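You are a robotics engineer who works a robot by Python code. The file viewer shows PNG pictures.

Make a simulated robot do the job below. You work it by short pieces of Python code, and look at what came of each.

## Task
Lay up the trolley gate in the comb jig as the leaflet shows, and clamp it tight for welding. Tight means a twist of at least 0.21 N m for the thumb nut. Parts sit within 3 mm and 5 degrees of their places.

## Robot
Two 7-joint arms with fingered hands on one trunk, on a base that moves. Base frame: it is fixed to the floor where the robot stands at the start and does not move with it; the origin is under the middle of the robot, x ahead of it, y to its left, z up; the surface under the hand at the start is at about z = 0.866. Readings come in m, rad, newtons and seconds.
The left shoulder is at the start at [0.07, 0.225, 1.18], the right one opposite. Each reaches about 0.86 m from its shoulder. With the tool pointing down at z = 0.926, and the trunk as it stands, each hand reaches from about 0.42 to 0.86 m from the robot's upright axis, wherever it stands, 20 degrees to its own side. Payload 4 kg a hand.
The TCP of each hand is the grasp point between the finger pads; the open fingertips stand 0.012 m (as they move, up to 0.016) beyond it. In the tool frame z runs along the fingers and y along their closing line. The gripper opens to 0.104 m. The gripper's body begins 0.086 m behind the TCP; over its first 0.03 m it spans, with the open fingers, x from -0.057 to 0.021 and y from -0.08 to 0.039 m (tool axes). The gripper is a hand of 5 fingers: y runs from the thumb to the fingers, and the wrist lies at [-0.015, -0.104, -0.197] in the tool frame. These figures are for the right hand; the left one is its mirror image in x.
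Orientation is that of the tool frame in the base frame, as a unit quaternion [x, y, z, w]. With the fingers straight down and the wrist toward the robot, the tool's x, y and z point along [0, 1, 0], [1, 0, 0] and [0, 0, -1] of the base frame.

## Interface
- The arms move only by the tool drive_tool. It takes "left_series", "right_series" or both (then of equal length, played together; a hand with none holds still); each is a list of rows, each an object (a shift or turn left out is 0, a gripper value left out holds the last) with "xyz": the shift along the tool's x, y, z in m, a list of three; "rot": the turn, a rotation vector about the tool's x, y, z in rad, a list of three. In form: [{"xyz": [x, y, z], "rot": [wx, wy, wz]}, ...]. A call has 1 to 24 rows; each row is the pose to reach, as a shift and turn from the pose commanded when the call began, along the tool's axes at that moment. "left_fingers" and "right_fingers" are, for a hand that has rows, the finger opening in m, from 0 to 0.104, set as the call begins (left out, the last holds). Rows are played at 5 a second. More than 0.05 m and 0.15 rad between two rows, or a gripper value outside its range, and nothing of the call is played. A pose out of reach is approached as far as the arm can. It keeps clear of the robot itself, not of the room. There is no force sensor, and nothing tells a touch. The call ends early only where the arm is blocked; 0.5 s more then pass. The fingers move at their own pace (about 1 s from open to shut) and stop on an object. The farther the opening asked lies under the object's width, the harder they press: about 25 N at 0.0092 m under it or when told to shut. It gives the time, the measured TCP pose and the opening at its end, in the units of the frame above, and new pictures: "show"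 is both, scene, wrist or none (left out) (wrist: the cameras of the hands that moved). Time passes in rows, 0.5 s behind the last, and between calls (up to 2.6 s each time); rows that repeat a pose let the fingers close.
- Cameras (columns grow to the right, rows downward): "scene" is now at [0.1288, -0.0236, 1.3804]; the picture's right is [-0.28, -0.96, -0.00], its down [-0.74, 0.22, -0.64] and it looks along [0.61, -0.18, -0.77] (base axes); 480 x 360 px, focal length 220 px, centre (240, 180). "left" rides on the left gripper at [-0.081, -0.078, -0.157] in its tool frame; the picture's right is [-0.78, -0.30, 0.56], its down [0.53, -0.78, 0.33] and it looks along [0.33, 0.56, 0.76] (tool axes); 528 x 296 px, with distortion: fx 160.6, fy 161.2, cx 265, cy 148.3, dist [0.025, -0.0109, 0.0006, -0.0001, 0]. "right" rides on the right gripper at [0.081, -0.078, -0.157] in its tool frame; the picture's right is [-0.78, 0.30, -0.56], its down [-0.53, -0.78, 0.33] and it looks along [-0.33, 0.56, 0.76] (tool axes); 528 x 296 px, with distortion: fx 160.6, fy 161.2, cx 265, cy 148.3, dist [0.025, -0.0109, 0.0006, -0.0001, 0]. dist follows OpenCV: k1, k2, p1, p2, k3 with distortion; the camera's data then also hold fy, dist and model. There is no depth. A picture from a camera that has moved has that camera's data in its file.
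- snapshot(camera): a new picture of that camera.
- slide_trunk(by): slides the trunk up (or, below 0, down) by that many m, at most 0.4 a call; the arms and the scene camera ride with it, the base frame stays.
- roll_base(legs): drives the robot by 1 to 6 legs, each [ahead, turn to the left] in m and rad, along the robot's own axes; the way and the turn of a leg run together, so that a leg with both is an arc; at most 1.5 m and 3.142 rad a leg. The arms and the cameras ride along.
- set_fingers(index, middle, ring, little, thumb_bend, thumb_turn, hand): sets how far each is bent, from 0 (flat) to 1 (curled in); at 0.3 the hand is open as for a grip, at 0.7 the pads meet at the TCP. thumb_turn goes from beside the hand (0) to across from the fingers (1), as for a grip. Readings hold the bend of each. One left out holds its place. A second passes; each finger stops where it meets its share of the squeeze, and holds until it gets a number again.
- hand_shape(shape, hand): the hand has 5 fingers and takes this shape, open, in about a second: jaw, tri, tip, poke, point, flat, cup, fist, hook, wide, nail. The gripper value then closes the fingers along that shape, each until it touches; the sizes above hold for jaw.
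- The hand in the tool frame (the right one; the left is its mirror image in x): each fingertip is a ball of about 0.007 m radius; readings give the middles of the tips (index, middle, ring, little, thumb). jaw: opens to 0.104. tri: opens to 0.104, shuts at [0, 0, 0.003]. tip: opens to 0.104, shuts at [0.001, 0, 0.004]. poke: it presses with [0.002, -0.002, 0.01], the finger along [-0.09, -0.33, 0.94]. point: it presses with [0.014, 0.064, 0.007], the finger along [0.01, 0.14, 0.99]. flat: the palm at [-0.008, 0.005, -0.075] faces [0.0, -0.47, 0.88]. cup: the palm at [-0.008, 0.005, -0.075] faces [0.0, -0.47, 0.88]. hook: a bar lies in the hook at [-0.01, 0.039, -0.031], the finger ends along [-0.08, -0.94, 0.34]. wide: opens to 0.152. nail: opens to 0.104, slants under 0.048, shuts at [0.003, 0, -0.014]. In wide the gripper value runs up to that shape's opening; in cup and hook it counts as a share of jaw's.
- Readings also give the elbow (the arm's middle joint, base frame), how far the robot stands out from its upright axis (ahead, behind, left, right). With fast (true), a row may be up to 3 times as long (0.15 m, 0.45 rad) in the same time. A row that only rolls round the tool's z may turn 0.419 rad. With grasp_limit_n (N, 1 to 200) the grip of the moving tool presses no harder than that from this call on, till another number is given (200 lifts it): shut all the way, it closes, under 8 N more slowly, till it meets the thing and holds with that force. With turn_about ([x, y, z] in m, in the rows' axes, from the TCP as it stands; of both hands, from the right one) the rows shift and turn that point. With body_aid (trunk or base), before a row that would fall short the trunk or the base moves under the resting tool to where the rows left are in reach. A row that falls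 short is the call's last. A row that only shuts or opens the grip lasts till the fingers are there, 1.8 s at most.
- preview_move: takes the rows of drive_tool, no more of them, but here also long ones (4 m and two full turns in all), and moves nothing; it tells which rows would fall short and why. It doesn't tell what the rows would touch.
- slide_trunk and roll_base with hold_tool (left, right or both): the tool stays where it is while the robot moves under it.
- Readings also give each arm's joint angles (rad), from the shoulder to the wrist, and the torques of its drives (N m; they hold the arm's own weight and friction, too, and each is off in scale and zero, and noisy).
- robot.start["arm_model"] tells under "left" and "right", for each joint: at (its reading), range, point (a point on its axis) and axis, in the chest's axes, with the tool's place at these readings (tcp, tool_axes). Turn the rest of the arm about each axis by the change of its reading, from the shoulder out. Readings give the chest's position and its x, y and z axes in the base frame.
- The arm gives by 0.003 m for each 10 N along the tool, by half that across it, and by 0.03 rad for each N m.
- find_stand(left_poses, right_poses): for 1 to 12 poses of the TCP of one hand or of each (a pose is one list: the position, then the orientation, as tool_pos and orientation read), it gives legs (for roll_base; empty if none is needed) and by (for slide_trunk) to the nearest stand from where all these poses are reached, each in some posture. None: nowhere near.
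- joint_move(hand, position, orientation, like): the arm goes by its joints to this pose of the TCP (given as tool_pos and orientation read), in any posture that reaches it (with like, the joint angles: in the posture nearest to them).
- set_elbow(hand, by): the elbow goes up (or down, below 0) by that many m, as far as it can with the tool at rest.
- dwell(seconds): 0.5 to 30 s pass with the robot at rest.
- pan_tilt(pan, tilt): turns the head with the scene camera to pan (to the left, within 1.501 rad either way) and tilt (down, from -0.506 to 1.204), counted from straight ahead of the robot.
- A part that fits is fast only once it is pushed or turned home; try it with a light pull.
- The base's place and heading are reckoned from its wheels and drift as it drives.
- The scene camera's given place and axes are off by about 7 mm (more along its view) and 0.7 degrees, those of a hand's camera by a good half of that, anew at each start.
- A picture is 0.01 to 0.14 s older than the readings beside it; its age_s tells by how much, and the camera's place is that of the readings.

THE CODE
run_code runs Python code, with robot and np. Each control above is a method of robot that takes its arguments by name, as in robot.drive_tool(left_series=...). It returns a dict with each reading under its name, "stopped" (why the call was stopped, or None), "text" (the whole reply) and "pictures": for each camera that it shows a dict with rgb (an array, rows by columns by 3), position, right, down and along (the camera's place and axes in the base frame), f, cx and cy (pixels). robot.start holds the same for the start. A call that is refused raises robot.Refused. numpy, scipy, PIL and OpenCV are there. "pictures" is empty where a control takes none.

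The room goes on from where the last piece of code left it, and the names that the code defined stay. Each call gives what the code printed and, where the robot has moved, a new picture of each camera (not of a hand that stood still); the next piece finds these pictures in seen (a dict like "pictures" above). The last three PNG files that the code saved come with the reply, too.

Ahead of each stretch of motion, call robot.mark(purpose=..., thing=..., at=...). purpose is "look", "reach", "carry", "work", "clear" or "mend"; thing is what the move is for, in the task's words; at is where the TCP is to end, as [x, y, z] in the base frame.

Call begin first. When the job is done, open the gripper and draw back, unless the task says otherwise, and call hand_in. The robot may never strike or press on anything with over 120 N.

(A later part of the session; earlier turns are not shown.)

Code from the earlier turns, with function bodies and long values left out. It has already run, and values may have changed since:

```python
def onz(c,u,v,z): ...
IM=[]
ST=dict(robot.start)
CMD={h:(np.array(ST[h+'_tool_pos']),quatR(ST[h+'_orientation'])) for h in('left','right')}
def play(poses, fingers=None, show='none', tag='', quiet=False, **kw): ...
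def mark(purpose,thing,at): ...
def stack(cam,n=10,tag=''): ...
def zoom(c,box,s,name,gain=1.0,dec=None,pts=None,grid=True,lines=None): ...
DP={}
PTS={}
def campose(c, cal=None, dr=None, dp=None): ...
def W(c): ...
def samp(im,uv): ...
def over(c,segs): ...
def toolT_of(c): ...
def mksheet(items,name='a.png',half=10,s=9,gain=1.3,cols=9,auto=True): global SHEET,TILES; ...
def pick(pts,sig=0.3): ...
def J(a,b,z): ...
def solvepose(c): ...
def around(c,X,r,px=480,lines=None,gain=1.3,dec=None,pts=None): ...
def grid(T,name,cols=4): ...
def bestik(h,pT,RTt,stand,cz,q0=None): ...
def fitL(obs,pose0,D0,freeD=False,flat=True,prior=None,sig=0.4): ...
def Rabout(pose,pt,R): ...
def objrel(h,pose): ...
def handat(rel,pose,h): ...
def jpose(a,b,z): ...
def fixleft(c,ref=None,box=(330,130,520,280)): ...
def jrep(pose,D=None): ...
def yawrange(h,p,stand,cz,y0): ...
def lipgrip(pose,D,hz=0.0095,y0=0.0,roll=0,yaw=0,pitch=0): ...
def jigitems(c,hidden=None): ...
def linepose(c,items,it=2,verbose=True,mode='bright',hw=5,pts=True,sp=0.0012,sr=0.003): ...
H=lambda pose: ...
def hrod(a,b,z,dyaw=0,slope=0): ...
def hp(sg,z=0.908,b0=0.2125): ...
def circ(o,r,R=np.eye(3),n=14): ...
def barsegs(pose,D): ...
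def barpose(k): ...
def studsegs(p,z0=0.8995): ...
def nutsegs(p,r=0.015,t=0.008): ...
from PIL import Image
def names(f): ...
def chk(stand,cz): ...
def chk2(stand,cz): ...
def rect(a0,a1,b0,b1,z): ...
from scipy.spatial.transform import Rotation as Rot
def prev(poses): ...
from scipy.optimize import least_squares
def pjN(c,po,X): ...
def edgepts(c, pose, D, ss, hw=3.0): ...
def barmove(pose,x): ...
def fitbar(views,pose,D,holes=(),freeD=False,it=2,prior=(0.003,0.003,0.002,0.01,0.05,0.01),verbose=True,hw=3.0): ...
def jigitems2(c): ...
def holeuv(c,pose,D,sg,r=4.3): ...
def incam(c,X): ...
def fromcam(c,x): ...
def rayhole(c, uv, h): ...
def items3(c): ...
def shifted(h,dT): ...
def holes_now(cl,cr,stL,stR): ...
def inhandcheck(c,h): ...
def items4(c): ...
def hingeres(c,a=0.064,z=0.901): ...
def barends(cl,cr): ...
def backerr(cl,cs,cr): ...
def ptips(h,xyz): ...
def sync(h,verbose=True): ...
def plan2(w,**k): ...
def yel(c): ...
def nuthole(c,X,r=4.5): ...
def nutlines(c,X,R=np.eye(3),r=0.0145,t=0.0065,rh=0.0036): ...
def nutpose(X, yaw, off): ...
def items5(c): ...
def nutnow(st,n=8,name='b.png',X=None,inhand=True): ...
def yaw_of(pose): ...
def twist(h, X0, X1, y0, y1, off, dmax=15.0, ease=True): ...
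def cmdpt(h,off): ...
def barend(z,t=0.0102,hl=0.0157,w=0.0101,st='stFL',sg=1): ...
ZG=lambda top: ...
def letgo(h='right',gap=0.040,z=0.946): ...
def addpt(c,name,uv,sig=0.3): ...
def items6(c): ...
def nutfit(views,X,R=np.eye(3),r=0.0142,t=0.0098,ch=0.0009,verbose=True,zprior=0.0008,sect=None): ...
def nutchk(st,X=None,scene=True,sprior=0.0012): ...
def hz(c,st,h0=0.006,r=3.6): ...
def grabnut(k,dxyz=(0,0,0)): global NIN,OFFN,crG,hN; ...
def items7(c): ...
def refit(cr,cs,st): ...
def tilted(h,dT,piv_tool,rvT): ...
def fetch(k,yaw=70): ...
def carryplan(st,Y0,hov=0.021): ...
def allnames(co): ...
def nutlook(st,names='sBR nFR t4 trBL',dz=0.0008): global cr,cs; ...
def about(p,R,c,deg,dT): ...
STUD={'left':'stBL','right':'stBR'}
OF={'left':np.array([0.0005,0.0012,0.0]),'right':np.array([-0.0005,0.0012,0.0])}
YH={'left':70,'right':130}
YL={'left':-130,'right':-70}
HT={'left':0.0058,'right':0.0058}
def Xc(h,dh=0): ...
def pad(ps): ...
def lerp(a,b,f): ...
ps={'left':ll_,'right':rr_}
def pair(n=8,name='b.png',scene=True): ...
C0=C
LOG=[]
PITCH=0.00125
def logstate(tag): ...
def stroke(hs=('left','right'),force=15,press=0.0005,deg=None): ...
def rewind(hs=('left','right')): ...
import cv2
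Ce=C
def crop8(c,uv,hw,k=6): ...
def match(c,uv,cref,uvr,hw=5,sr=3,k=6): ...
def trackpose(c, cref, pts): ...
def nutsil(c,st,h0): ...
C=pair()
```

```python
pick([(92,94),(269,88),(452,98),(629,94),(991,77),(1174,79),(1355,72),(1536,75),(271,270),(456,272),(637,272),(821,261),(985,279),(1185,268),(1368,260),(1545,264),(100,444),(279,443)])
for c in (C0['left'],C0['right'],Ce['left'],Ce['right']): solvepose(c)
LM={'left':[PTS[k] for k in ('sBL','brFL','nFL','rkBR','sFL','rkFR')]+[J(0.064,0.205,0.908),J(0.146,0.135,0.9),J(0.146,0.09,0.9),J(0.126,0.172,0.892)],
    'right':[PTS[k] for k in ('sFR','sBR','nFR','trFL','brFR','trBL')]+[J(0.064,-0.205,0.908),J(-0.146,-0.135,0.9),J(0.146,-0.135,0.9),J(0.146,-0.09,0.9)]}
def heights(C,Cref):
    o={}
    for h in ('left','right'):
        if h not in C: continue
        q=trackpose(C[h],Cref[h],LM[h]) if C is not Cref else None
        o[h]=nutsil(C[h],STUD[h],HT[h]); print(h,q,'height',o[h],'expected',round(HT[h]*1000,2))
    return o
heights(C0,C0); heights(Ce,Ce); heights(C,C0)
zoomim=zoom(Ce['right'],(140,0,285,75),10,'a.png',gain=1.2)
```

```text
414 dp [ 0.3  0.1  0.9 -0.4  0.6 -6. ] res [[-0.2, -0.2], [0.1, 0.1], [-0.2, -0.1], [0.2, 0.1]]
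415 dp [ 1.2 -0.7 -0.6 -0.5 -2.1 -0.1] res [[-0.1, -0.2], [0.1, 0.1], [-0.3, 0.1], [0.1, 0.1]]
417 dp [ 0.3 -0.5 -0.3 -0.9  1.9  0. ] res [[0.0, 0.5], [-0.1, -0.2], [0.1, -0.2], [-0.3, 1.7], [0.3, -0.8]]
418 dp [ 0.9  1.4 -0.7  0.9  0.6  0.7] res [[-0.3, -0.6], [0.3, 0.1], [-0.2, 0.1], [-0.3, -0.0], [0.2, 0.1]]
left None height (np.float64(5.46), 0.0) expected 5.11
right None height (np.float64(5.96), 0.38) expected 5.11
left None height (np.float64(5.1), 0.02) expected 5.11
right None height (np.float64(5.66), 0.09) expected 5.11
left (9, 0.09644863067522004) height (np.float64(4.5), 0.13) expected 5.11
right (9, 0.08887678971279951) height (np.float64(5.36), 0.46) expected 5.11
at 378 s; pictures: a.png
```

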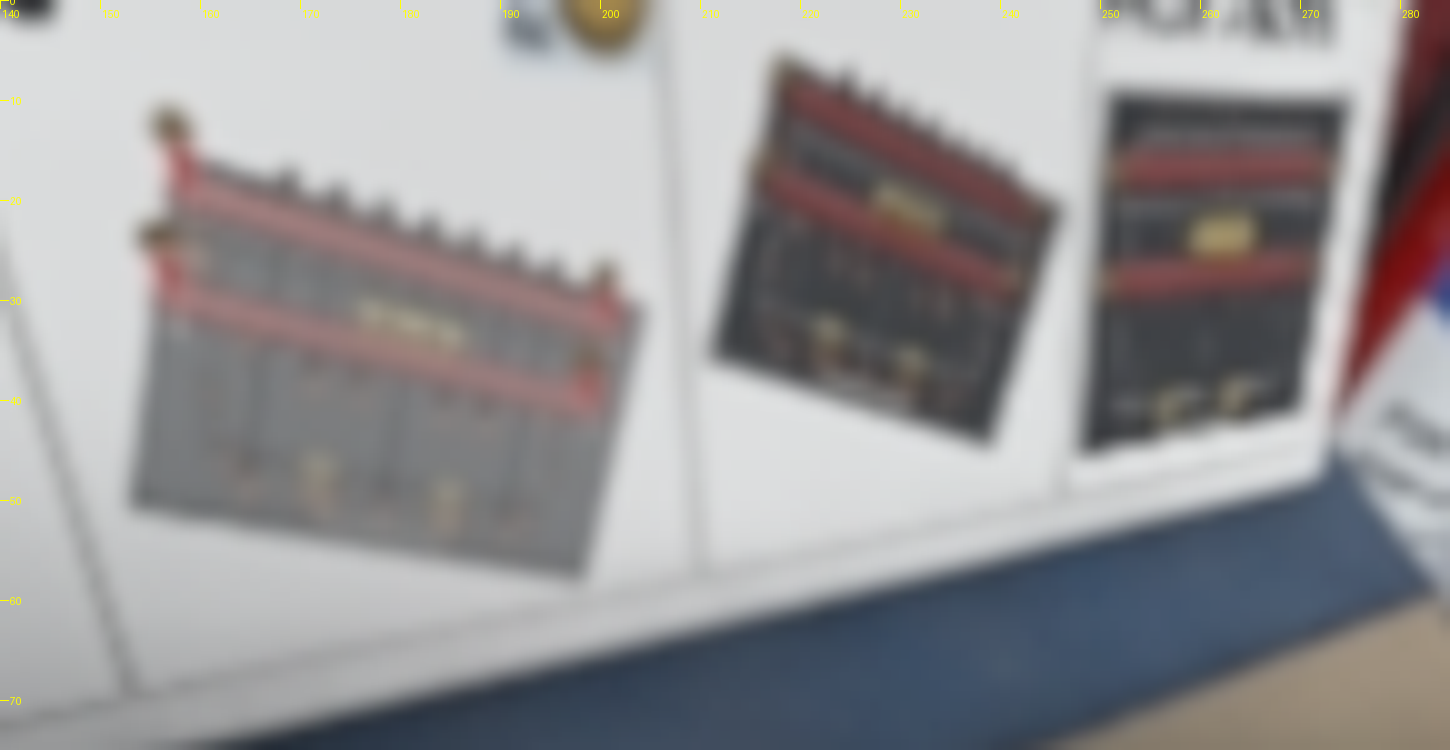

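```python
def stroke(hs=('left','right'),force=15,press=0.0004,deg=None,dmax=22.5,hold=False):
    ps={}
    for h in hs:
        y0=YH[h]; y1=YL[h] if deg is None else y0-deg; dz=PITCH*(y0-y1)/360
        g0=nutpose(Xc(h,-press),y0+1.5,OF[h])
        ps[h]=([CMD[h],CMD[h]] if hold else [g0,g0])+twist(h,Xc(h,-press),Xc(h,-dz-press),y0,y1,OF[h],dmax=dmax); HT[h]-=dz
    ps=pad(ps); mark('work','thumb nut',ps[hs[-1]][-1][0]); t0=ST['t']
    r=play(ps,{h:0.0 for h in hs},tag='stroke',grasp_limit_n=force,quiet=True); 
    e=logstate('stroke'); print('stroke took',round(ST['t']-t0,1),r['stopped'])
    for h in hs: print('  ',h,'dp',np.round(e[h]['dp']*1000,1),'dr',np.round(e[h]['dr'],3),'tq',e[h]['tq'],'q',np.round(e[h]['q'],2),'tips',np.round(e[h]['tips']*1000,1).tolist())
    return r
def rewind(hs=('left','right'),hold=False):
    ps={}
    for h in hs:
        y=yaw_of(CMD[h]); y=y if y<=YH[h]+3 else y-360; X=cmdpt(h,OF[h])
        ps[h]=[CMD[h] if hold else nutpose(X+[0,0,0.0003],y-1.5,OF[h])]+twist(h,X,Xc(h),y,YH[h],OF[h],dmax=22.5)
    ps=pad(ps); mark('reach','thumb nut',ps[hs[-1]][-1][0]); t0=ST['t']
    r=play(ps,{h:0.040 for h in hs},tag='rewind',quiet=True); e=logstate('rewind'); print('rewind took',round(ST['t']-t0,1),r['stopped'],[np.round(e[h]['dp']*1000,1).tolist() for h in hs])
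    return r
def grabC(n=6): return {h:stack(h,n) for h in ('left','right')}
HT={'left':0.0048,'right':0.0053}
HIST=[]
for i in range(3):
    r=stroke()
    if r['stopped'] or max(abs(LOG[-1][h]['dr'][2]) for h in HT)>0.011: break
    Cx=grabC(); a=heights(Cx,Ce)
    r=rewind()
    if r['stopped']: break
    C=grabC(); b=heights(C,C0); HIST.append((a,b))
grid([around(c[h],PTS[STUD[h]],0.03,px=520,gain=1.7) for c in (Cx,C) for h in ('left','right')],'b.png',2)
```

```text
stroke took 3.5 None
   left dp [-1.2  0.2 -1.2] dr [-0.003 -0.001 -0.005] tq [23.84  0.54  4.48  1.02  0.71  1.59 -0.42] q [ 1.33  0.24 -1.36  0.63  1.91 -1.72 -1.95] tips [[-8.9, 15.7, 4.3], [8.1, 17.7, 4.1], [-1.3, -19.3, 2.0]]
   right dp [-1.4 -1.6 -0.2] dr [ 0.002  0.    -0.004] tq [16.04 -0.62  8.38  2.83 -0.31 -0.43 -0.02] q [ 1.42  0.76 -1.69  1.66  0.93 -1.76  2.22] tips [[9.5, 18.3, 4.4], [-8.4, 18.3, 3.9], [0.2, -17.8, 2.4]]
left (10, 0.3324072603294386) height (np.float64(4.96), 0.1) expected 4.11
right (8, 0.11249130848686484) height (np.float64(5.58), 0.16) expected 4.61
rewind took 3.1 None [[1.0, -0.8, -0.0], [0.2, 0.4, -0.1]]
left (10, 0.21406743713205573) height (np.float64(4.14), 0.1) expected 4.11
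right (9, 0.21641913247078529) height (np.float64(4.76), 0.53) expected 4.61
stroke took 3.2 None
   left dp [-0.2 -0.5 -1.2] dr [-0.012  0.003 -0.003] tq [21.57  1.07  3.99  1.07  1.06  0.48 -0.22] q [ 1.36  0.24 -1.44  0.63  1.99 -1.7  -1.96] tips [[-9.2, 18.1, 3.8], [8.7, 16.4, 3.6], [-1.5, -18.7, 2.4]]
   right dp [-0.1 -2.3 -0.5] dr [ 0.    -0.004 -0.   ] tq [16.19 -0.75  7.99  2.7  -0.24 -0.35  0.13] q [ 1.46  0.76 -1.74  1.66  0.96 -1.74  2.24] tips [[8.6, 16.6, 3.5], [-8.4, 17.8, 3.8], [-0.5, -19.1, 2.0]]
left (10, 0.1578072608216722) height (np.float64(4.04), 0.02) expected 3.41
right (8, 0.20481683302741516) height (np.float64(4.76), 0.24) expected 3.91
rewind took 3.2 None [[-0.2, 1.1, -0.7], [0.2, 0.1, 0.4]]
left (9, 0.08995356767242729) height (np.float64(3.92), 0.18) expected 3.41
right (9, 0.2519414645121118) height (np.float64(4.32), 0.36) expected 3.91
stroke took 3.3 None
   left dp [-0.7 -0.7 -1.3] dr [-0.003  0.004  0.   ] tq [21.76  1.1   3.06  0.97  0.78 -0.26 -0.11] q [ 1.36  0.24 -1.44  0.63  1.99 -1.7  -1.96] tips [[-9.2, 16.8, 3.5], [9.1, 18.2, 3.8], [-0.9, -19.0, 1.6]]
   right dp [-0.1 -3.   1.2] dr [0.002 0.    0.002] tq [15.14 -2.33  7.87  3.44 -0.03  0.3   0.05] q [ 1.43  0.76 -1.7   1.66  0.93 -1.75  2.22] tips [[8.8, 15.5, 4.6], [-9.0, 16.9, 4.4], [-1.4, -18.3, 2.8]]
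left (10, 0.2543527191157505) height (np.float64(3.26), 0.08) expected 2.72
right (8, 0.08330425030229271) height (np.float64(4.24), 0.14) expected 3.22
rewind took 3.9 None [[1.0, -0.6, 0.5], [-0.6, 0.4, -1.0]]
left (9, 0.1612861439504122) height (np.float64(3.12), 0.22) expected 2.72
right (9, 0.4001907958355737) height (np.float64(3.92), 0.51) expected 3.22
at 398 s; pictures: scene, right, b.png
```

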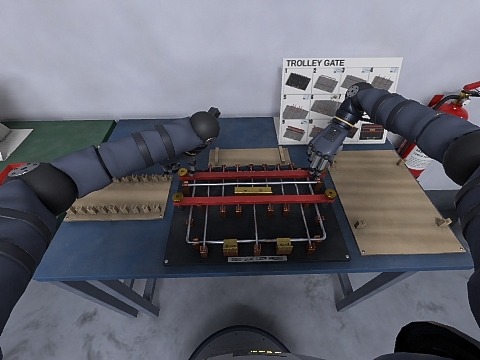

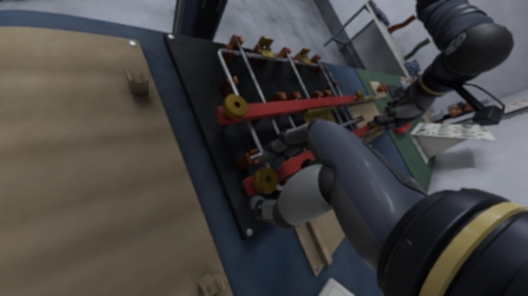

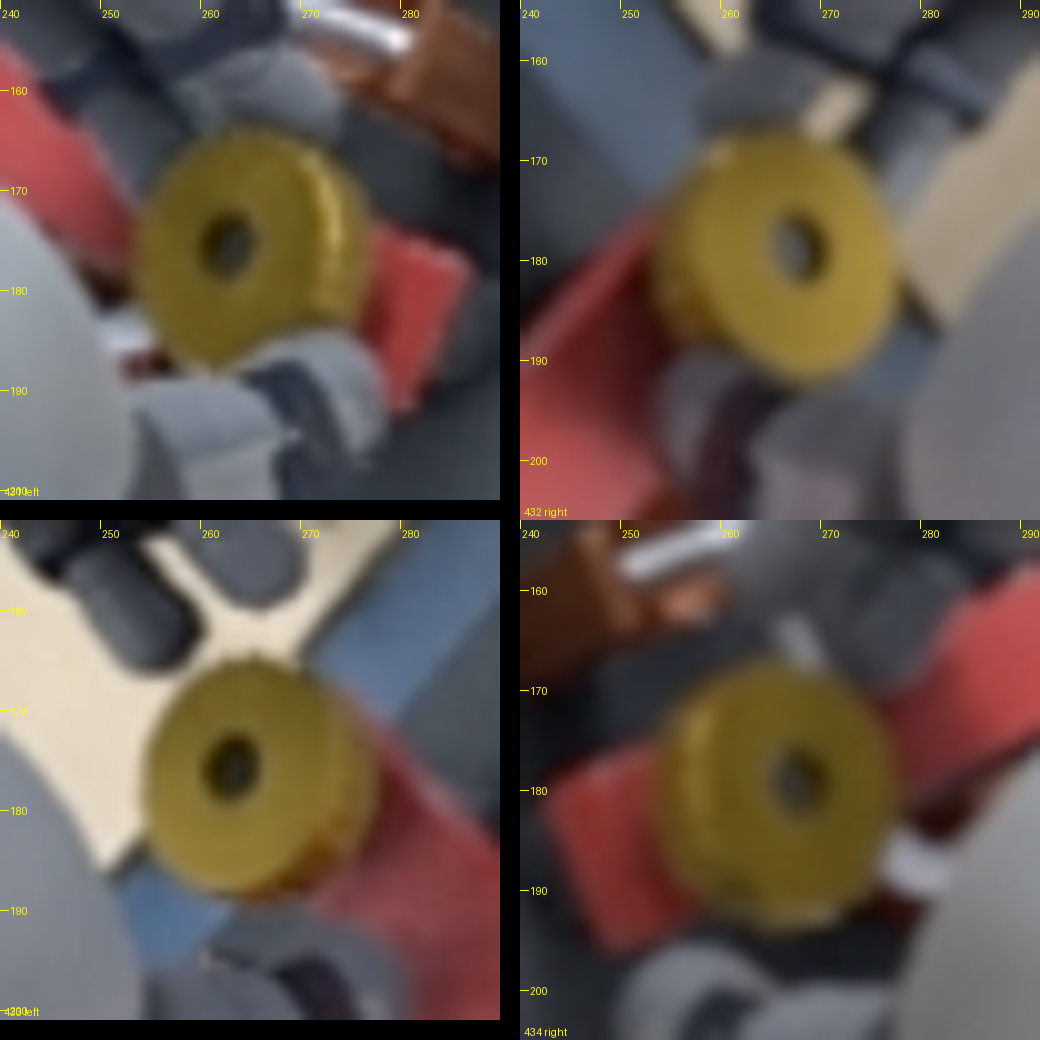

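```python
HT={'left':0.0032,'right':0.0040}
def cycle(n,hs=('left','right'),**k):
    global C,Cx
    for i in range(n):
        r=stroke(hs,hold=True,**k)
        Cx={h:stack(h,6) for h in hs}; a=heights(Cx,Ce)
        if r['stopped'] or max(abs(LOG[-1][h]['dr'][2]) for h in hs)>0.009: print('halt'); break
        r=rewind(hs,hold=True)
        if r['stopped']: break
        C={h:stack(h,6) for h in hs}; b=heights(C,C0); HIST.append((a,b))
    grid([around(c[h],PTS[STUD[h]],0.03,px=520,gain=1.7) for c in (Cx,C) for h in hs],'b.png',2)
cycle(2)
```

```text
stroke took 4.3 None
   left dp [-0.9  0.3  1. ] dr [-0.002 -0.004 -0.003] tq [21.44  0.52  3.26  0.48  0.56  0.92 -0.27] q [ 1.36  0.25 -1.44  0.64  1.98 -1.7  -1.95] tips [[-8.6, 16.8, 3.4], [9.1, 18.1, 3.3], [-0.4, -18.8, 1.4]]
   right dp [-0.9 -1.2  0.4] dr [ 0.002 -0.002 -0.002] tq [14.72 -0.8   7.6   3.07 -0.02 -0.36 -0.03] q [ 1.43  0.76 -1.69  1.66  0.93 -1.76  2.22] tips [[9.0, 17.8, 4.3], [-10.8, 18.2, 3.4], [1.3, -18.3, 3.4]]
left (10, 0.313875443285021) height (np.float64(3.04), 0.09) expected 2.51
right (8, 0.23286039634936184) height (np.float64(4.22), 0.15) expected 3.31
rewind took 3.9 None [[0.4, 1.1, 0.5], [0.8, 0.7, 0.2]]
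left (9, 0.17829248532666497) height (np.float64(3.24), 0.2) expected 2.51
right (9, 0.3098465681255414) height (np.float64(3.74), 0.32) expected 3.31
stroke took 4.9 None
   left dp [ 0.1 -2.2  0.1] dr [-0.003  0.008 -0.004] tq [21.17  3.24  3.12 -0.18  0.11 -0.04 -0.18] q [ 1.36  0.23 -1.45  0.61  1.99 -1.7  -1.97] tips [[-8.6, 17.0, 4.6], [8.2, 16.9, 3.5], [0.3, -18.3, 2.0]]
   right dp [-0.2 -2.7 -0.8] dr [-0.001 -0.008 -0.002] tq [14.58 -0.58  7.57  2.3   0.02 -0.38 -0.05] q [ 1.44  0.76 -1.72  1.66  0.94 -1.74  2.24] tips [[9.9, 16.7, 4.0], [-8.7, 18.4, 4.1], [-0.8, -19.7, 1.8]]
left (10, 0.3357190851136356) height (np.float64(1.68), 0.03) expected 1.81
right (8, 0.22827773800909057) height (np.float64(3.36), 0.24) expected 2.61
rewind took 4.5 None [[-1.0, -0.3, 0.2], [-1.1, -0.7, -0.2]]
left (9, 0.16702208689708206) height (np.float64(2.18), 0.23) expected 1.81
right (9, 0.3895883884704452) height (np.float64(2.58), 0.38) expected 2.61
at 416 s; pictures: scene, b.png
```

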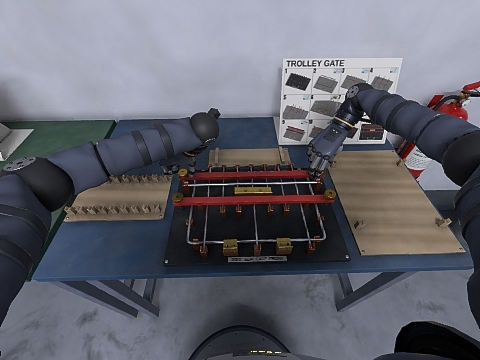

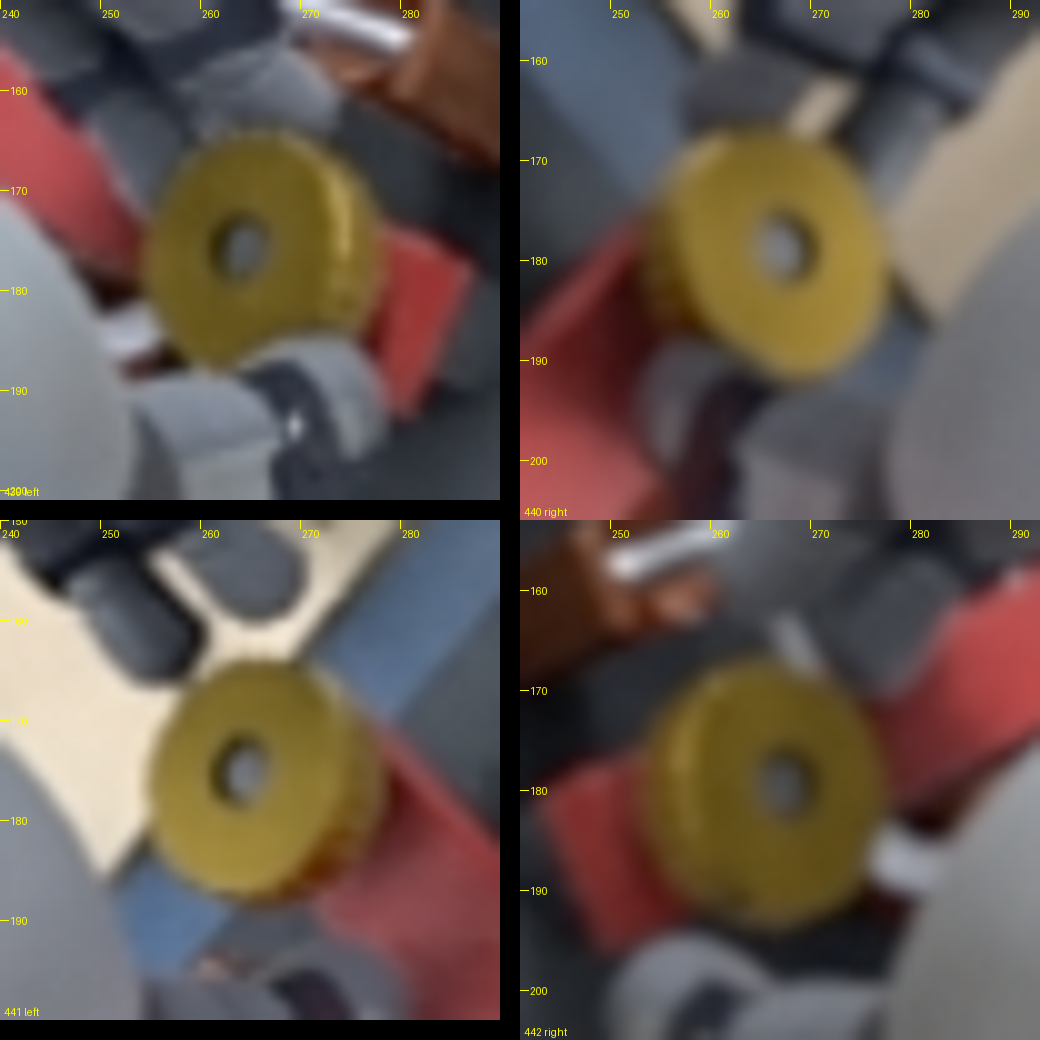

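```python
PITCH=0.001; DZ={'left':-0.0003,'right':-0.0009}
HT={'left':0.0021,'right':0.0028}
def cycle(n,hs=('left','right'),hold=False,**k):
    global C,Cx
    for i in range(n):
        r=stroke(hs,hold=hold,press=0.0002,**k)
        Cx={h:stack(h,6) for h in hs}; a=heights(Cx,Ce)
        if r['stopped'] or max(LOG[-1][h]['dr'][2] for h in hs)>0.007: print('halt'); break
        r=rewind(hs,hold=hold)
        if r['stopped']: break
        C={h:stack(h,6) for h in hs}; b=heights(C,C0); HIST.append((a,b))
    grid([around(c[h],PTS[STUD[h]],0.03,px=520,gain=1.7) for c in (Cx,C) for h in hs],'b.png',2)
cycle(2)
```

```text
stroke took 3.9 None
   left dp [0.2 0.1 1.1] dr [-0.002  0.005  0.005] tq [19.72  1.56  3.15  0.8   0.68 -0.4  -0.05] q [ 1.38  0.26 -1.49  0.65  2.04 -1.68 -1.95] tips [[-10.1, 17.0, 4.2], [8.5, 18.7, 4.0], [1.0, -18.1, 2.9]]
   right dp [ 1.8 -1.5  0.4] dr [-0.004 -0.    -0.   ] tq [14.55  0.94  6.82  3.95  0.5  -1.55 -0.06] q [ 1.41  0.76 -1.67  1.66  0.92 -1.78  2.22] tips [[8.7, 15.8, 4.2], [-9.3, 18.9, 3.9], [0.6, -18.7, 1.8]]
left (9, 0.36763555745147514) height (np.float64(1.48), 0.04) expected 1.54
right (8, 0.22711376777212156) height (np.float64(3.16), 0.15) expected 2.24
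rewind took 3.7 None [[0.9, -1.4, -1.2], [-0.7, 0.2, 1.8]]
left (10, 0.2231692900242905) height (np.float64(1.72), 0.24) expected 1.54
right (9, 0.3163055325772742) height (np.float64(2.34), 0.44) expected 2.24
stroke took 3.2 None
   left dp [ 0.5 -0.8 -0.6] dr [-0.014  0.012  0.002] tq [21.05 -0.21  3.27  1.94  1.48 -1.01 -0.06] q [ 1.36  0.25 -1.46  0.63  2.01 -1.7  -1.96] tips [[-8.8, 17.7, 4.1], [9.1, 18.2, 3.9], [-0.9, -18.7, 3.1]]
   right dp [ 1.5 -1.5  0.5] dr [ 0.002 -0.006  0.002] tq [14.1  -0.68  7.23  2.65  0.   -0.13  0.3 ] q [ 1.44  0.76 -1.72  1.67  0.94 -1.75  2.23] tips [[9.0, 17.9, 3.0], [-9.1, 19.3, 4.1], [-2.2, -17.8, 1.8]]
left (10, 0.14827809631375397) height (np.float64(1.1), 0.04) expected 0.99
right (8, 0.13973780381337964) height (np.float64(2.42), 0.21) expected 1.69
rewind took 3.3 None [[-0.1, 0.5, 0.9], [0.1, 0.3, -0.8]]
left (10, 0.12047950320659738) height (np.float64(1.26), 0.2) expected 0.99
right (9, 0.3950726023125258) height (np.float64(2.48), 0.47) expected 1.69
at 430 s; pictures: scene, b.png
```

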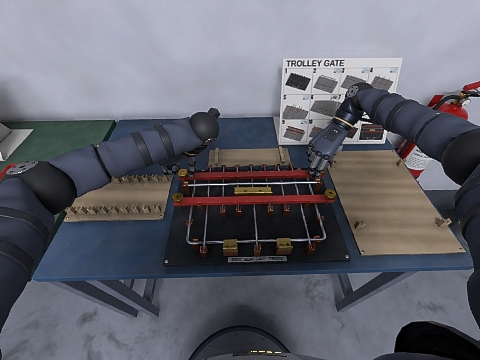

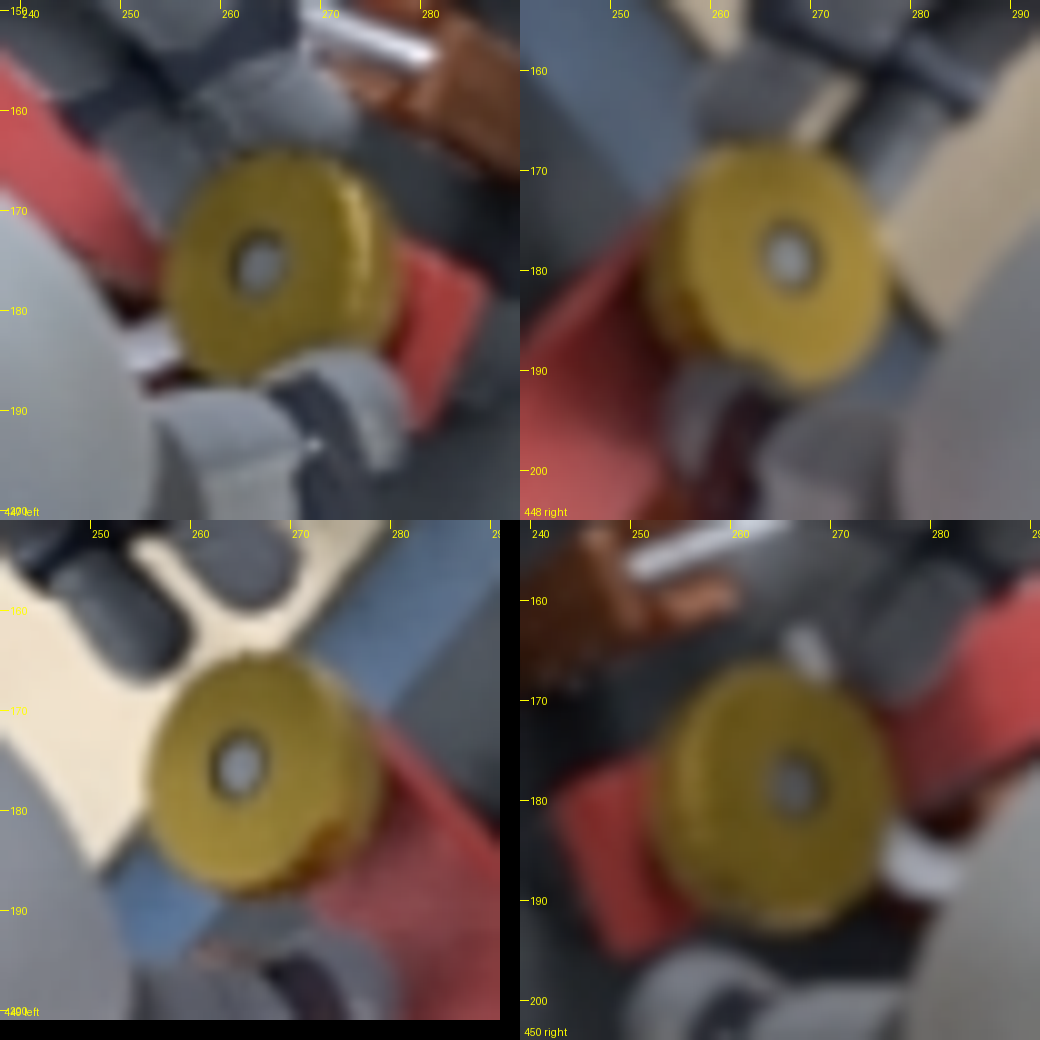

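```python
def lastpics(h,id0):
    return [c for c in IM if c['cam']==h and c['id']>=id0 and c.get('avg')]
def studoff(c,st,h0=0.002):
    s=PTS[st]; Xa,Ra=nutfit([(c,None,list(range(0,360,15)))],s+[0,0,h0],zprior=0.0001,verbose=False)
    Xa=Xa-0.005*Ra[:,2]+[0,0,0.005]; uv=pjN(c,campose(c),Xa)[0]
    q=np.arange(-5,5.01,0.2); gx,gy=np.meshgrid(q,q); v=samp(c['rgb'].astype(float),np.stack([uv[0]+gx,uv[1]+gy],-1)); rr=np.hypot(gx,gy)
    b=v[...,2]-0.25*v[...,0]; bg=np.median(b[(rr>4.3)&(rr<5)]); w=np.clip(b-bg-0.3*(b[rr<4].max()-bg),0,None)*(rr<4.3)
    d=np.array([(w*gx).sum(),(w*gy).sum()])/w.sum(); dz=pjN(c,campose(c),Xa-[0,0,0.001])[0]-uv
    return uv,round(float(d@dz/(dz@dz)),2),round(float(b[rr<4].max()-bg),0)
from PIL import ImageDraw
rowsT=[]
for h in ('left','right'):
    P_=lastpics(h,414); 
    for par in (0,1):
        L_=P_[par::2]; o=[]; tiles=[]
        for c in L_:
            uv,d,a=studoff(c,STUD[h]); o.append(d)
            t=np.clip(crop8(c,uv,15,6)*1.7,0,255).astype(np.uint8); tiles.append(t)
        print(h,'open' if par==0 else 'gripped',[c['id'] for c in L_],o)
        rowsT.append(np.hstack(tiles+[0*tiles[0]]*(9-len(tiles))))
Image.fromarray(np.vstack(rowsT)).save('a.png')
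```

```text
Traceback (most recent call last):
  File "code268", line 14, in <module>
    P_=lastpics(h,414);
  File "code268", line 3, in lastpics
    return [c for c in IM if c['cam']==h and c['id']>=id0 and c.get('avg')]
                                                              ~~~~~^^^^^^^
ValueError: The truth value of an array with more than one element is ambiguous. Use a.any() or a.all()
at 430 s; pictures: none, as the robot has not moved
```

```python
def lastpics(h,id0):
    return [c for c in IM if c['cam']==h and c['id']>=id0 and c.get('avg') is not None]
def crop8(c,uv,hw,k=6):
    q=(np.arange(-hw*k,hw*k+1))/k; gx,gy=np.meshgrid(q,q)
    im=c['avg'] if c.get('avg') is not None else c['rgb']
    return samp(np.asarray(im,float),np.stack([uv[0]+gx,uv[1]+gy],-1)).astype(np.float32)
c=lastpics('left',414)[0]; print(np.abs(c['avg']-c['rgb']).mean(),c['rgb'].dtype)
def seq(id0,hs=('left','right'),name='a.png',n=9):
    rowsT=[]
    for h in hs:
        P_=lastpics(h,id0)
        for par in (0,1):
            L_=P_[par::2][-n:]; o=[]; tiles=[]
            for c in L_:
                uv,d,a=studoff(c,STUD[h]); o.append(d)
                t=np.clip(crop8(c,uv,15,6)*1.7,0,255).astype(np.uint8); tiles.append(t)
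            print(h,'open' if par==0 else 'gripped',[c['id'] for c in L_],o)
            rowsT.append(np.hstack(tiles+[0*tiles[0]]*(n-len(tiles))))
    Image.fromarray(np.vstack(rowsT)).save(name)
seq(414)
```

```text
3.358814869557057 uint8
left open [414, 420, 425, 429, 433, 437, 441, 445, 449] [4.64, 4.96, 5.59, 5.67, 5.25, 2.08, 1.61, 1.07, 0.65]
left gripped [417, 423, 427, 431, 435, 439, 443, 447] [3.8, 3.62, 2.73, 3.03, 2.4, 1.67, 1.09, 0.84]
right open [415, 421, 426, 430, 434, 438, 442, 446, 450] [5.1, 4.35, 3.31, 3.49, 2.32, 2.07, 2.12, 1.64, 0.95]
right gripped [418, 424, 428, 432, 436, 440, 444, 448] [3.94, 4.57, 3.02, 2.3, 2.16, 2.12, 1.41, 1.51]
at 430 s; pictures: a.png
```

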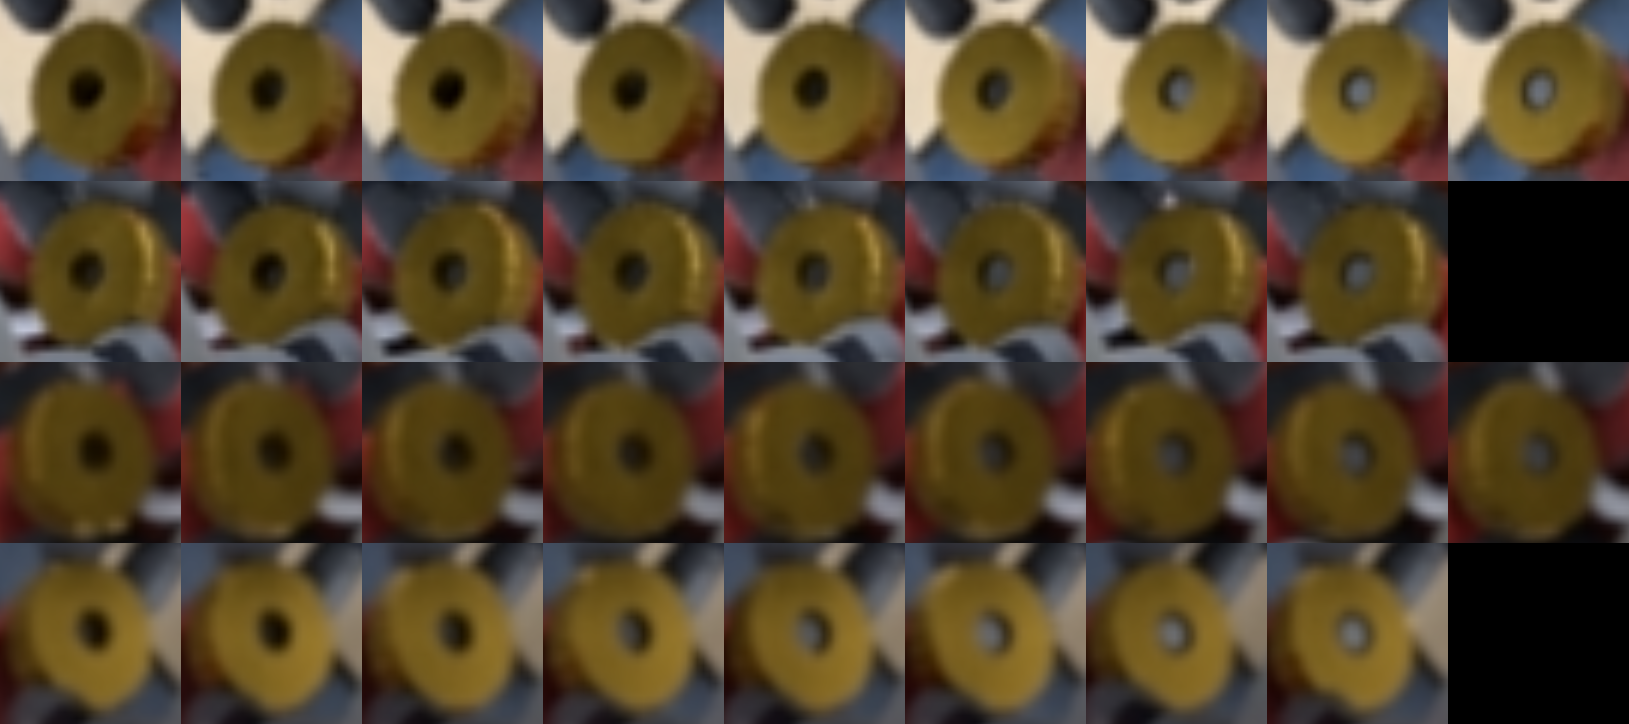

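```python
AMs=robot.start['arm_model']; print(type(AMs['left']), AMs['left'].keys() if isinstance(AMs['left'],dict) else AMs['left'])
print(AMs['left'])
```

```text
<class 'dict'> dict_keys(['at', 'range', 'point', 'axis', 'slides', 'tcp', 'tool_axes'])
{'at': [1.54427, -0.02443, -0.75573, 1.28858, 0.60528, -1.96489, 0.80495], 'range': [[-1.15192, 2.96706], [-0.40143, 2.56563], [-2.56563, 2.56563], [0.03491, 2.51327], [-2.86234, 2.86234], [-2.00713, 2.00713], [-3.00197, 3.00197]], 'point': [[0.0698, 0.1552, 0.0001], [0.0698, 0.2252, 0.0], [0.1687, 0.2228, -0.0026], [0.3996, 0.2034, 0.0059], [0.4466, 0.1408, 0.07], [0.5058, 0.0006, 0.2158], [0.5389, 0.0006, 0.1719]], 'axis': [[0.0, -1.0, 0.0002], [0.0263, 0.0002, 0.9997], [-0.9994, 0.0245, 0.0263], [-0.0359, -0.7277, -0.685], [-0.2806, 0.6652, -0.6919], [-0.5752, -0.6936, -0.4336], [-0.6017, -0.0003, 0.7987]], 'slides': [False, False, False, False, False, False, False], 'tcp': [0.6102, -0.0144, 0.0186], 'tool_axes': [[-0.0008, 1.0, -0.0002], [1.0, 0.0008, -0.0001], [-0.0001, -0.0002, -1.0]]}
at 430 s; pictures: none, as the robot has not moved
```

```python
def jac(h,q):
    m=AMs[h]; R=np.eye(3); t=np.zeros(3); A=[];P=[]
    for i in range(7):
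        a=R@np.array(m['axis'][i]); p=R@np.array(m['point'][i])+t; A.append(a); P.append(p)
        Q=Rot.from_rotvec(a/np.linalg.norm(a)*(q[i]-m['at'][i])).as_matrix(); R=Q@R; t=Q@(t-p)+p
    X=R@np.array(m['tcp'])+t+[0,0,-0.004]
    return np.array([np.r_[np.cross(a,X-p),a] for a,p in zip(A,P)])
SD=np.array([0.7,0.6,0.5,0.35,0.08,0.08,0.05])
def wrench(h,q,dtau,prior=(15,15,15,0.15,0.15,2.0)):
    Jt=jac(h,q); Aa=np.vstack([Jt/SD[:,None],np.diag(1/np.array(prior))]); b=np.r_[dtau/SD,np.zeros(6)]
    w=np.linalg.lstsq(Aa,b,rcond=None)[0]; sd=np.sqrt(np.diag(np.linalg.inv(Aa.T@Aa)))
    return w,sd
S_=[e for e in LOG if e['tag']=='stroke']; BASE={}
for h in ('left','right'):
    BASE[h]=np.median([e[h]['tq'] for e in S_[:7]],axis=0); print(h,np.round(jac(h,S_[-1][h]['q'])[:,5],2))
    for e in S_:
        w,sd=wrench(h,e[h]['q'],e[h]['tq']-BASE[h]); print('  F',np.round(w[:3],1),'M',np.round(w[3:],2),'yaw err',round(e[h]['dr'][2],3))
    print('  sd',np.round(sd,2))
```

```text
left [ 0.    0.98  0.2  -0.98  0.12  0.57  0.79]
  F [ 0.  -0.1  0.1] M [ 0.02 -0.01 -0.01] yaw err 0.002
  F [ 5.6 -1.8  1.1] M [ 0.03 -0.01 -0.02] yaw err -0.005
  F [ 0.  -0.8  0.8] M [-0.11  0.01  0.05] yaw err -0.003
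  F [-2.2  1.   1.5] M [ 0.01  0.01 -0.04] yaw err 0.0
  F [ 2.1 -0.7 -1.4] M [0.01 0.02 0.02] yaw err -0.003
  F [-0.2  3.8  0.3] M [-0.1   0.02 -0.02] yaw err -0.004
  F [-3.5  1.5 -0.5] M [-0.06  0.02  0.03] yaw err 0.005
  F [-6.3 -0.4  2.7] M [-0.02  0.02 -0.12] yaw err 0.002
  sd [0.84 0.6  0.97 0.12 0.15 0.09]
right [ 0.   -0.99 -0.09  0.97 -0.22  0.48 -0.8 ]
  F [ 4.2 -0.9 -2.2] M [ 0.   -0.02 -0.06] yaw err 0.004
  F [ 0.3 -0.1  2.1] M [-0.01 -0.01  0.04] yaw err -0.004
  F [0.7 0.3 1.3] M [-0.01 -0.01 -0.13] yaw err -0.0
  F [ 1.6  2.5 -0.9] M [-0.06 -0.04 -0.  ] yaw err 0.002
  F [-0.2  0.2 -0.1] M [-0.04 -0.03  0.02] yaw err -0.002
  F [ 0.4 -0.6 -1. ] M [ 0.02  0.07 -0.01] yaw err -0.002
  F [-6.1 -1.   2.9] M [-0.06 -0.14 -0.11] yaw err -0.0
  F [ 1.3  0.5 -2.5] M [-0.04 -0.06 -0.32] yaw err 0.002
  sd [0.76 0.69 1.02 0.13 0.14 0.09]
at 430 s; pictures: none, as the robot has not moved
```

```python
HT={'left':0.0009,'right':0.0012}
def report(hs=('left','right')):
    e=LOG[-1]
    for h in hs:
        w,sd=wrench(h,e[h]['q'],e[h]['tq']-BASE[h]); print(h,'F',np.round(w[:3],1),'M',np.round(w[3:],2),'yaw err',round(e[h]['dr'][2],3))
r=stroke(press=0.0001); report()
Cx=grabC(); heights(Cx,Ce)
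for h in Cx: print(h,studoff(Cx[h],STUD[h],0.001))
grid([around(Cx[h],PTS[STUD[h]],0.03,px=700,gain=1.7) for h in ('left','right')],'b.png',2)
```

```text
stroke took 3.3 None
   left dp [ 5. -7. -1.] dr [-0.012 -0.003  0.   ] tq [19.23  4.84  0.8  -0.32 -0.29 -2.67  0.17] q [ 1.37  0.24 -1.48  0.63  2.03 -1.67 -1.97] tips [[-9.6, 19.6, 3.8], [9.7, 11.5, 2.2], [4.2, -15.6, 1.2]]
   right dp [10.6  1.1  2.2] dr [ 0.002 -0.026  0.012] tq [ 9.58  5.12  2.6   3.97  2.61 -4.2  -0.47] q [ 1.42  0.76 -1.68  1.66  0.91 -1.74  2.23] tips [[7.3, 5.2, 0.9], [-8.1, 20.9, 5.2], [5.8, -7.1, 0.7]]
left F [-9.8  9.5  1.6] M [-0.06  0.05 -0.19] yaw err 0.0
right F [-19.3  -6.4   0.4] M [-0.   -0.08 -0.3 ] yaw err 0.012
left (8, 0.5863384901229178) height (np.float64(0.96), 0.49) expected 0.34
right (7, 0.10245471665682666) height (np.float64(5.24), 1.1) expected 0.64
left (array([268.9481, 171.2048]), -0.2, 39.0)
right (array([275.4552, 181.8272]), 3.23, 37.0)
at 433 s; pictures: scene, right, left, b.png
```

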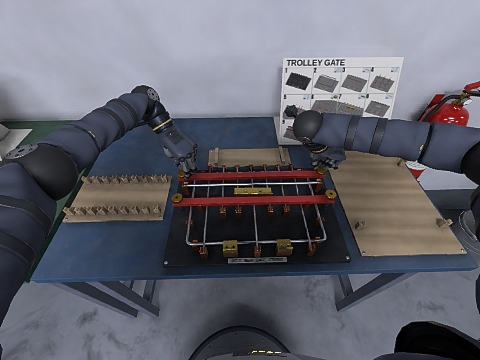

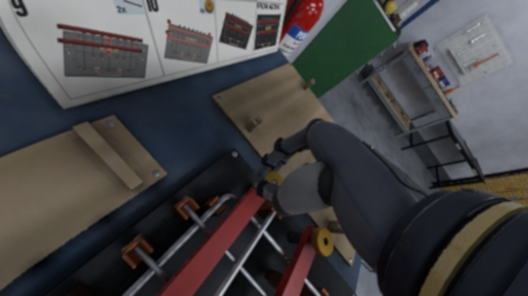

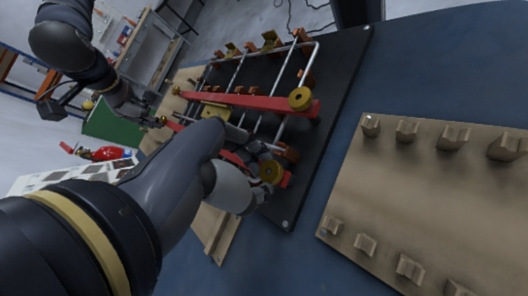

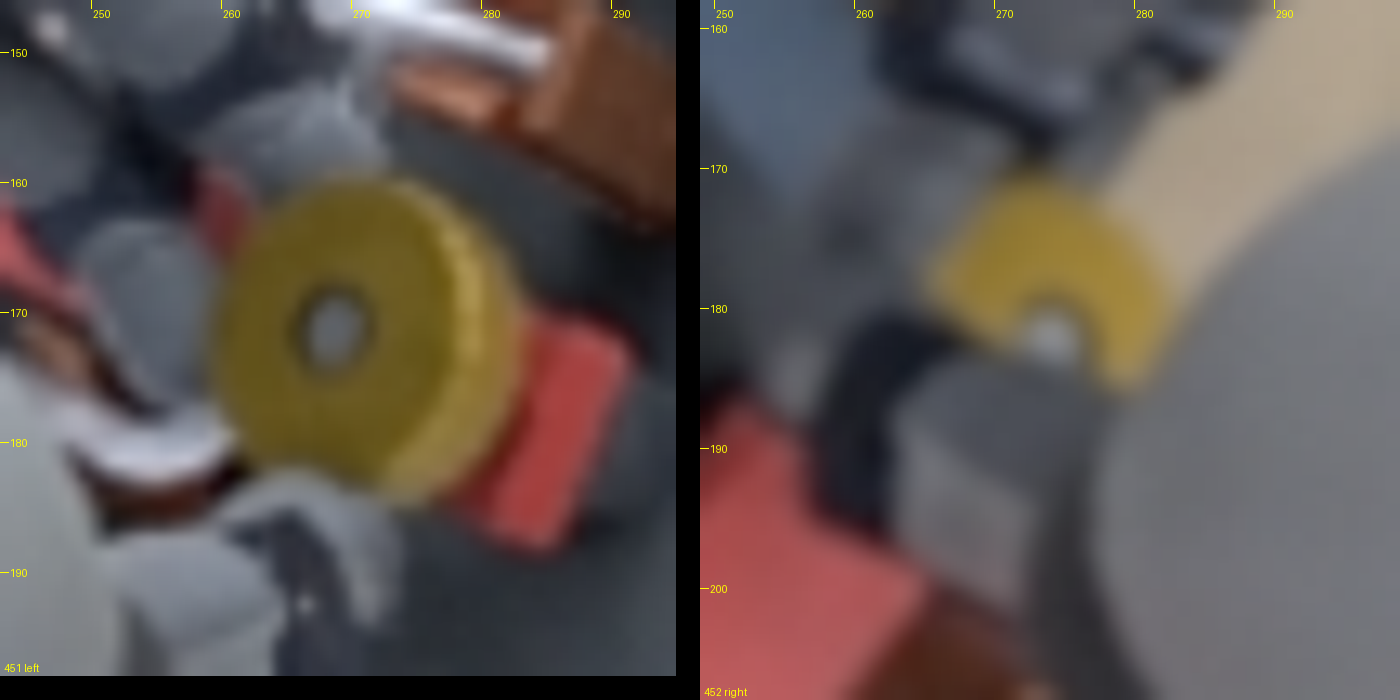

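```python
HT={'left':0.0005,'right':0.0007}
def backoff(hs,deg,gap=0.044):
    ps={}
    for h in hs:
        y=yaw_of(CMD[h]); X=cmdpt(h,OF[h]); ps[h]=[CMD[h],CMD[h]]+twist(h,X,Xc(h),y,y+deg,OF[h],dmax=15)
    mark('reach','thumb nut',ps[hs[-1]][-1][0])
    r=play(pad(ps),{h:gap for h in hs},tag='backoff'); return logstate('backoff')
e=backoff(('left','right'),18)
C=grabC(8)
for h in C: print(h,studoff(C[h],STUD[h],0.001))
cs=stack('scene',8)
grid([around(C[h],PTS[STUD[h]],0.035,px=700,gain=1.7) for h in ('left','right')]+[around(cs,PTS[STUD[h]],0.04,px=700,gain=1.3) for h in ('left','right')],'b.png',2)
```

```text
L t=435.4 T=[0.6387 0.0789 0.9236] err_mm=[-0.7 -2.1 -0. ] rot=[-0.004  0.002 -0.   ] gap=0.0431 q=[1.332, 0.396, -1.436, 0.883, 2.026, -1.471, -1.616] tq=[19.88, 1.69, 4.99, 1.62, 1.14, 0.04, -0.11]
R t=435.4 T=[ 0.6367 -0.3479  0.9238] err_mm=[-0.2  0.5  0.7] rot=[ 0.002  0.001 -0.001] gap=0.0458 q=[1.424, 0.852, -1.712, 1.78, 0.826, -1.604, 1.995] tq=[14.68, 1.66, 7.43, 2.57, -0.61, -0.39, 0.16]
left (array([263.8595, 176.0887]), 0.85, 45.0)
right (array([268.4874, 177.5844]), 0.69, 37.0)
at 435 s; pictures: scene, right, left, b.png
```

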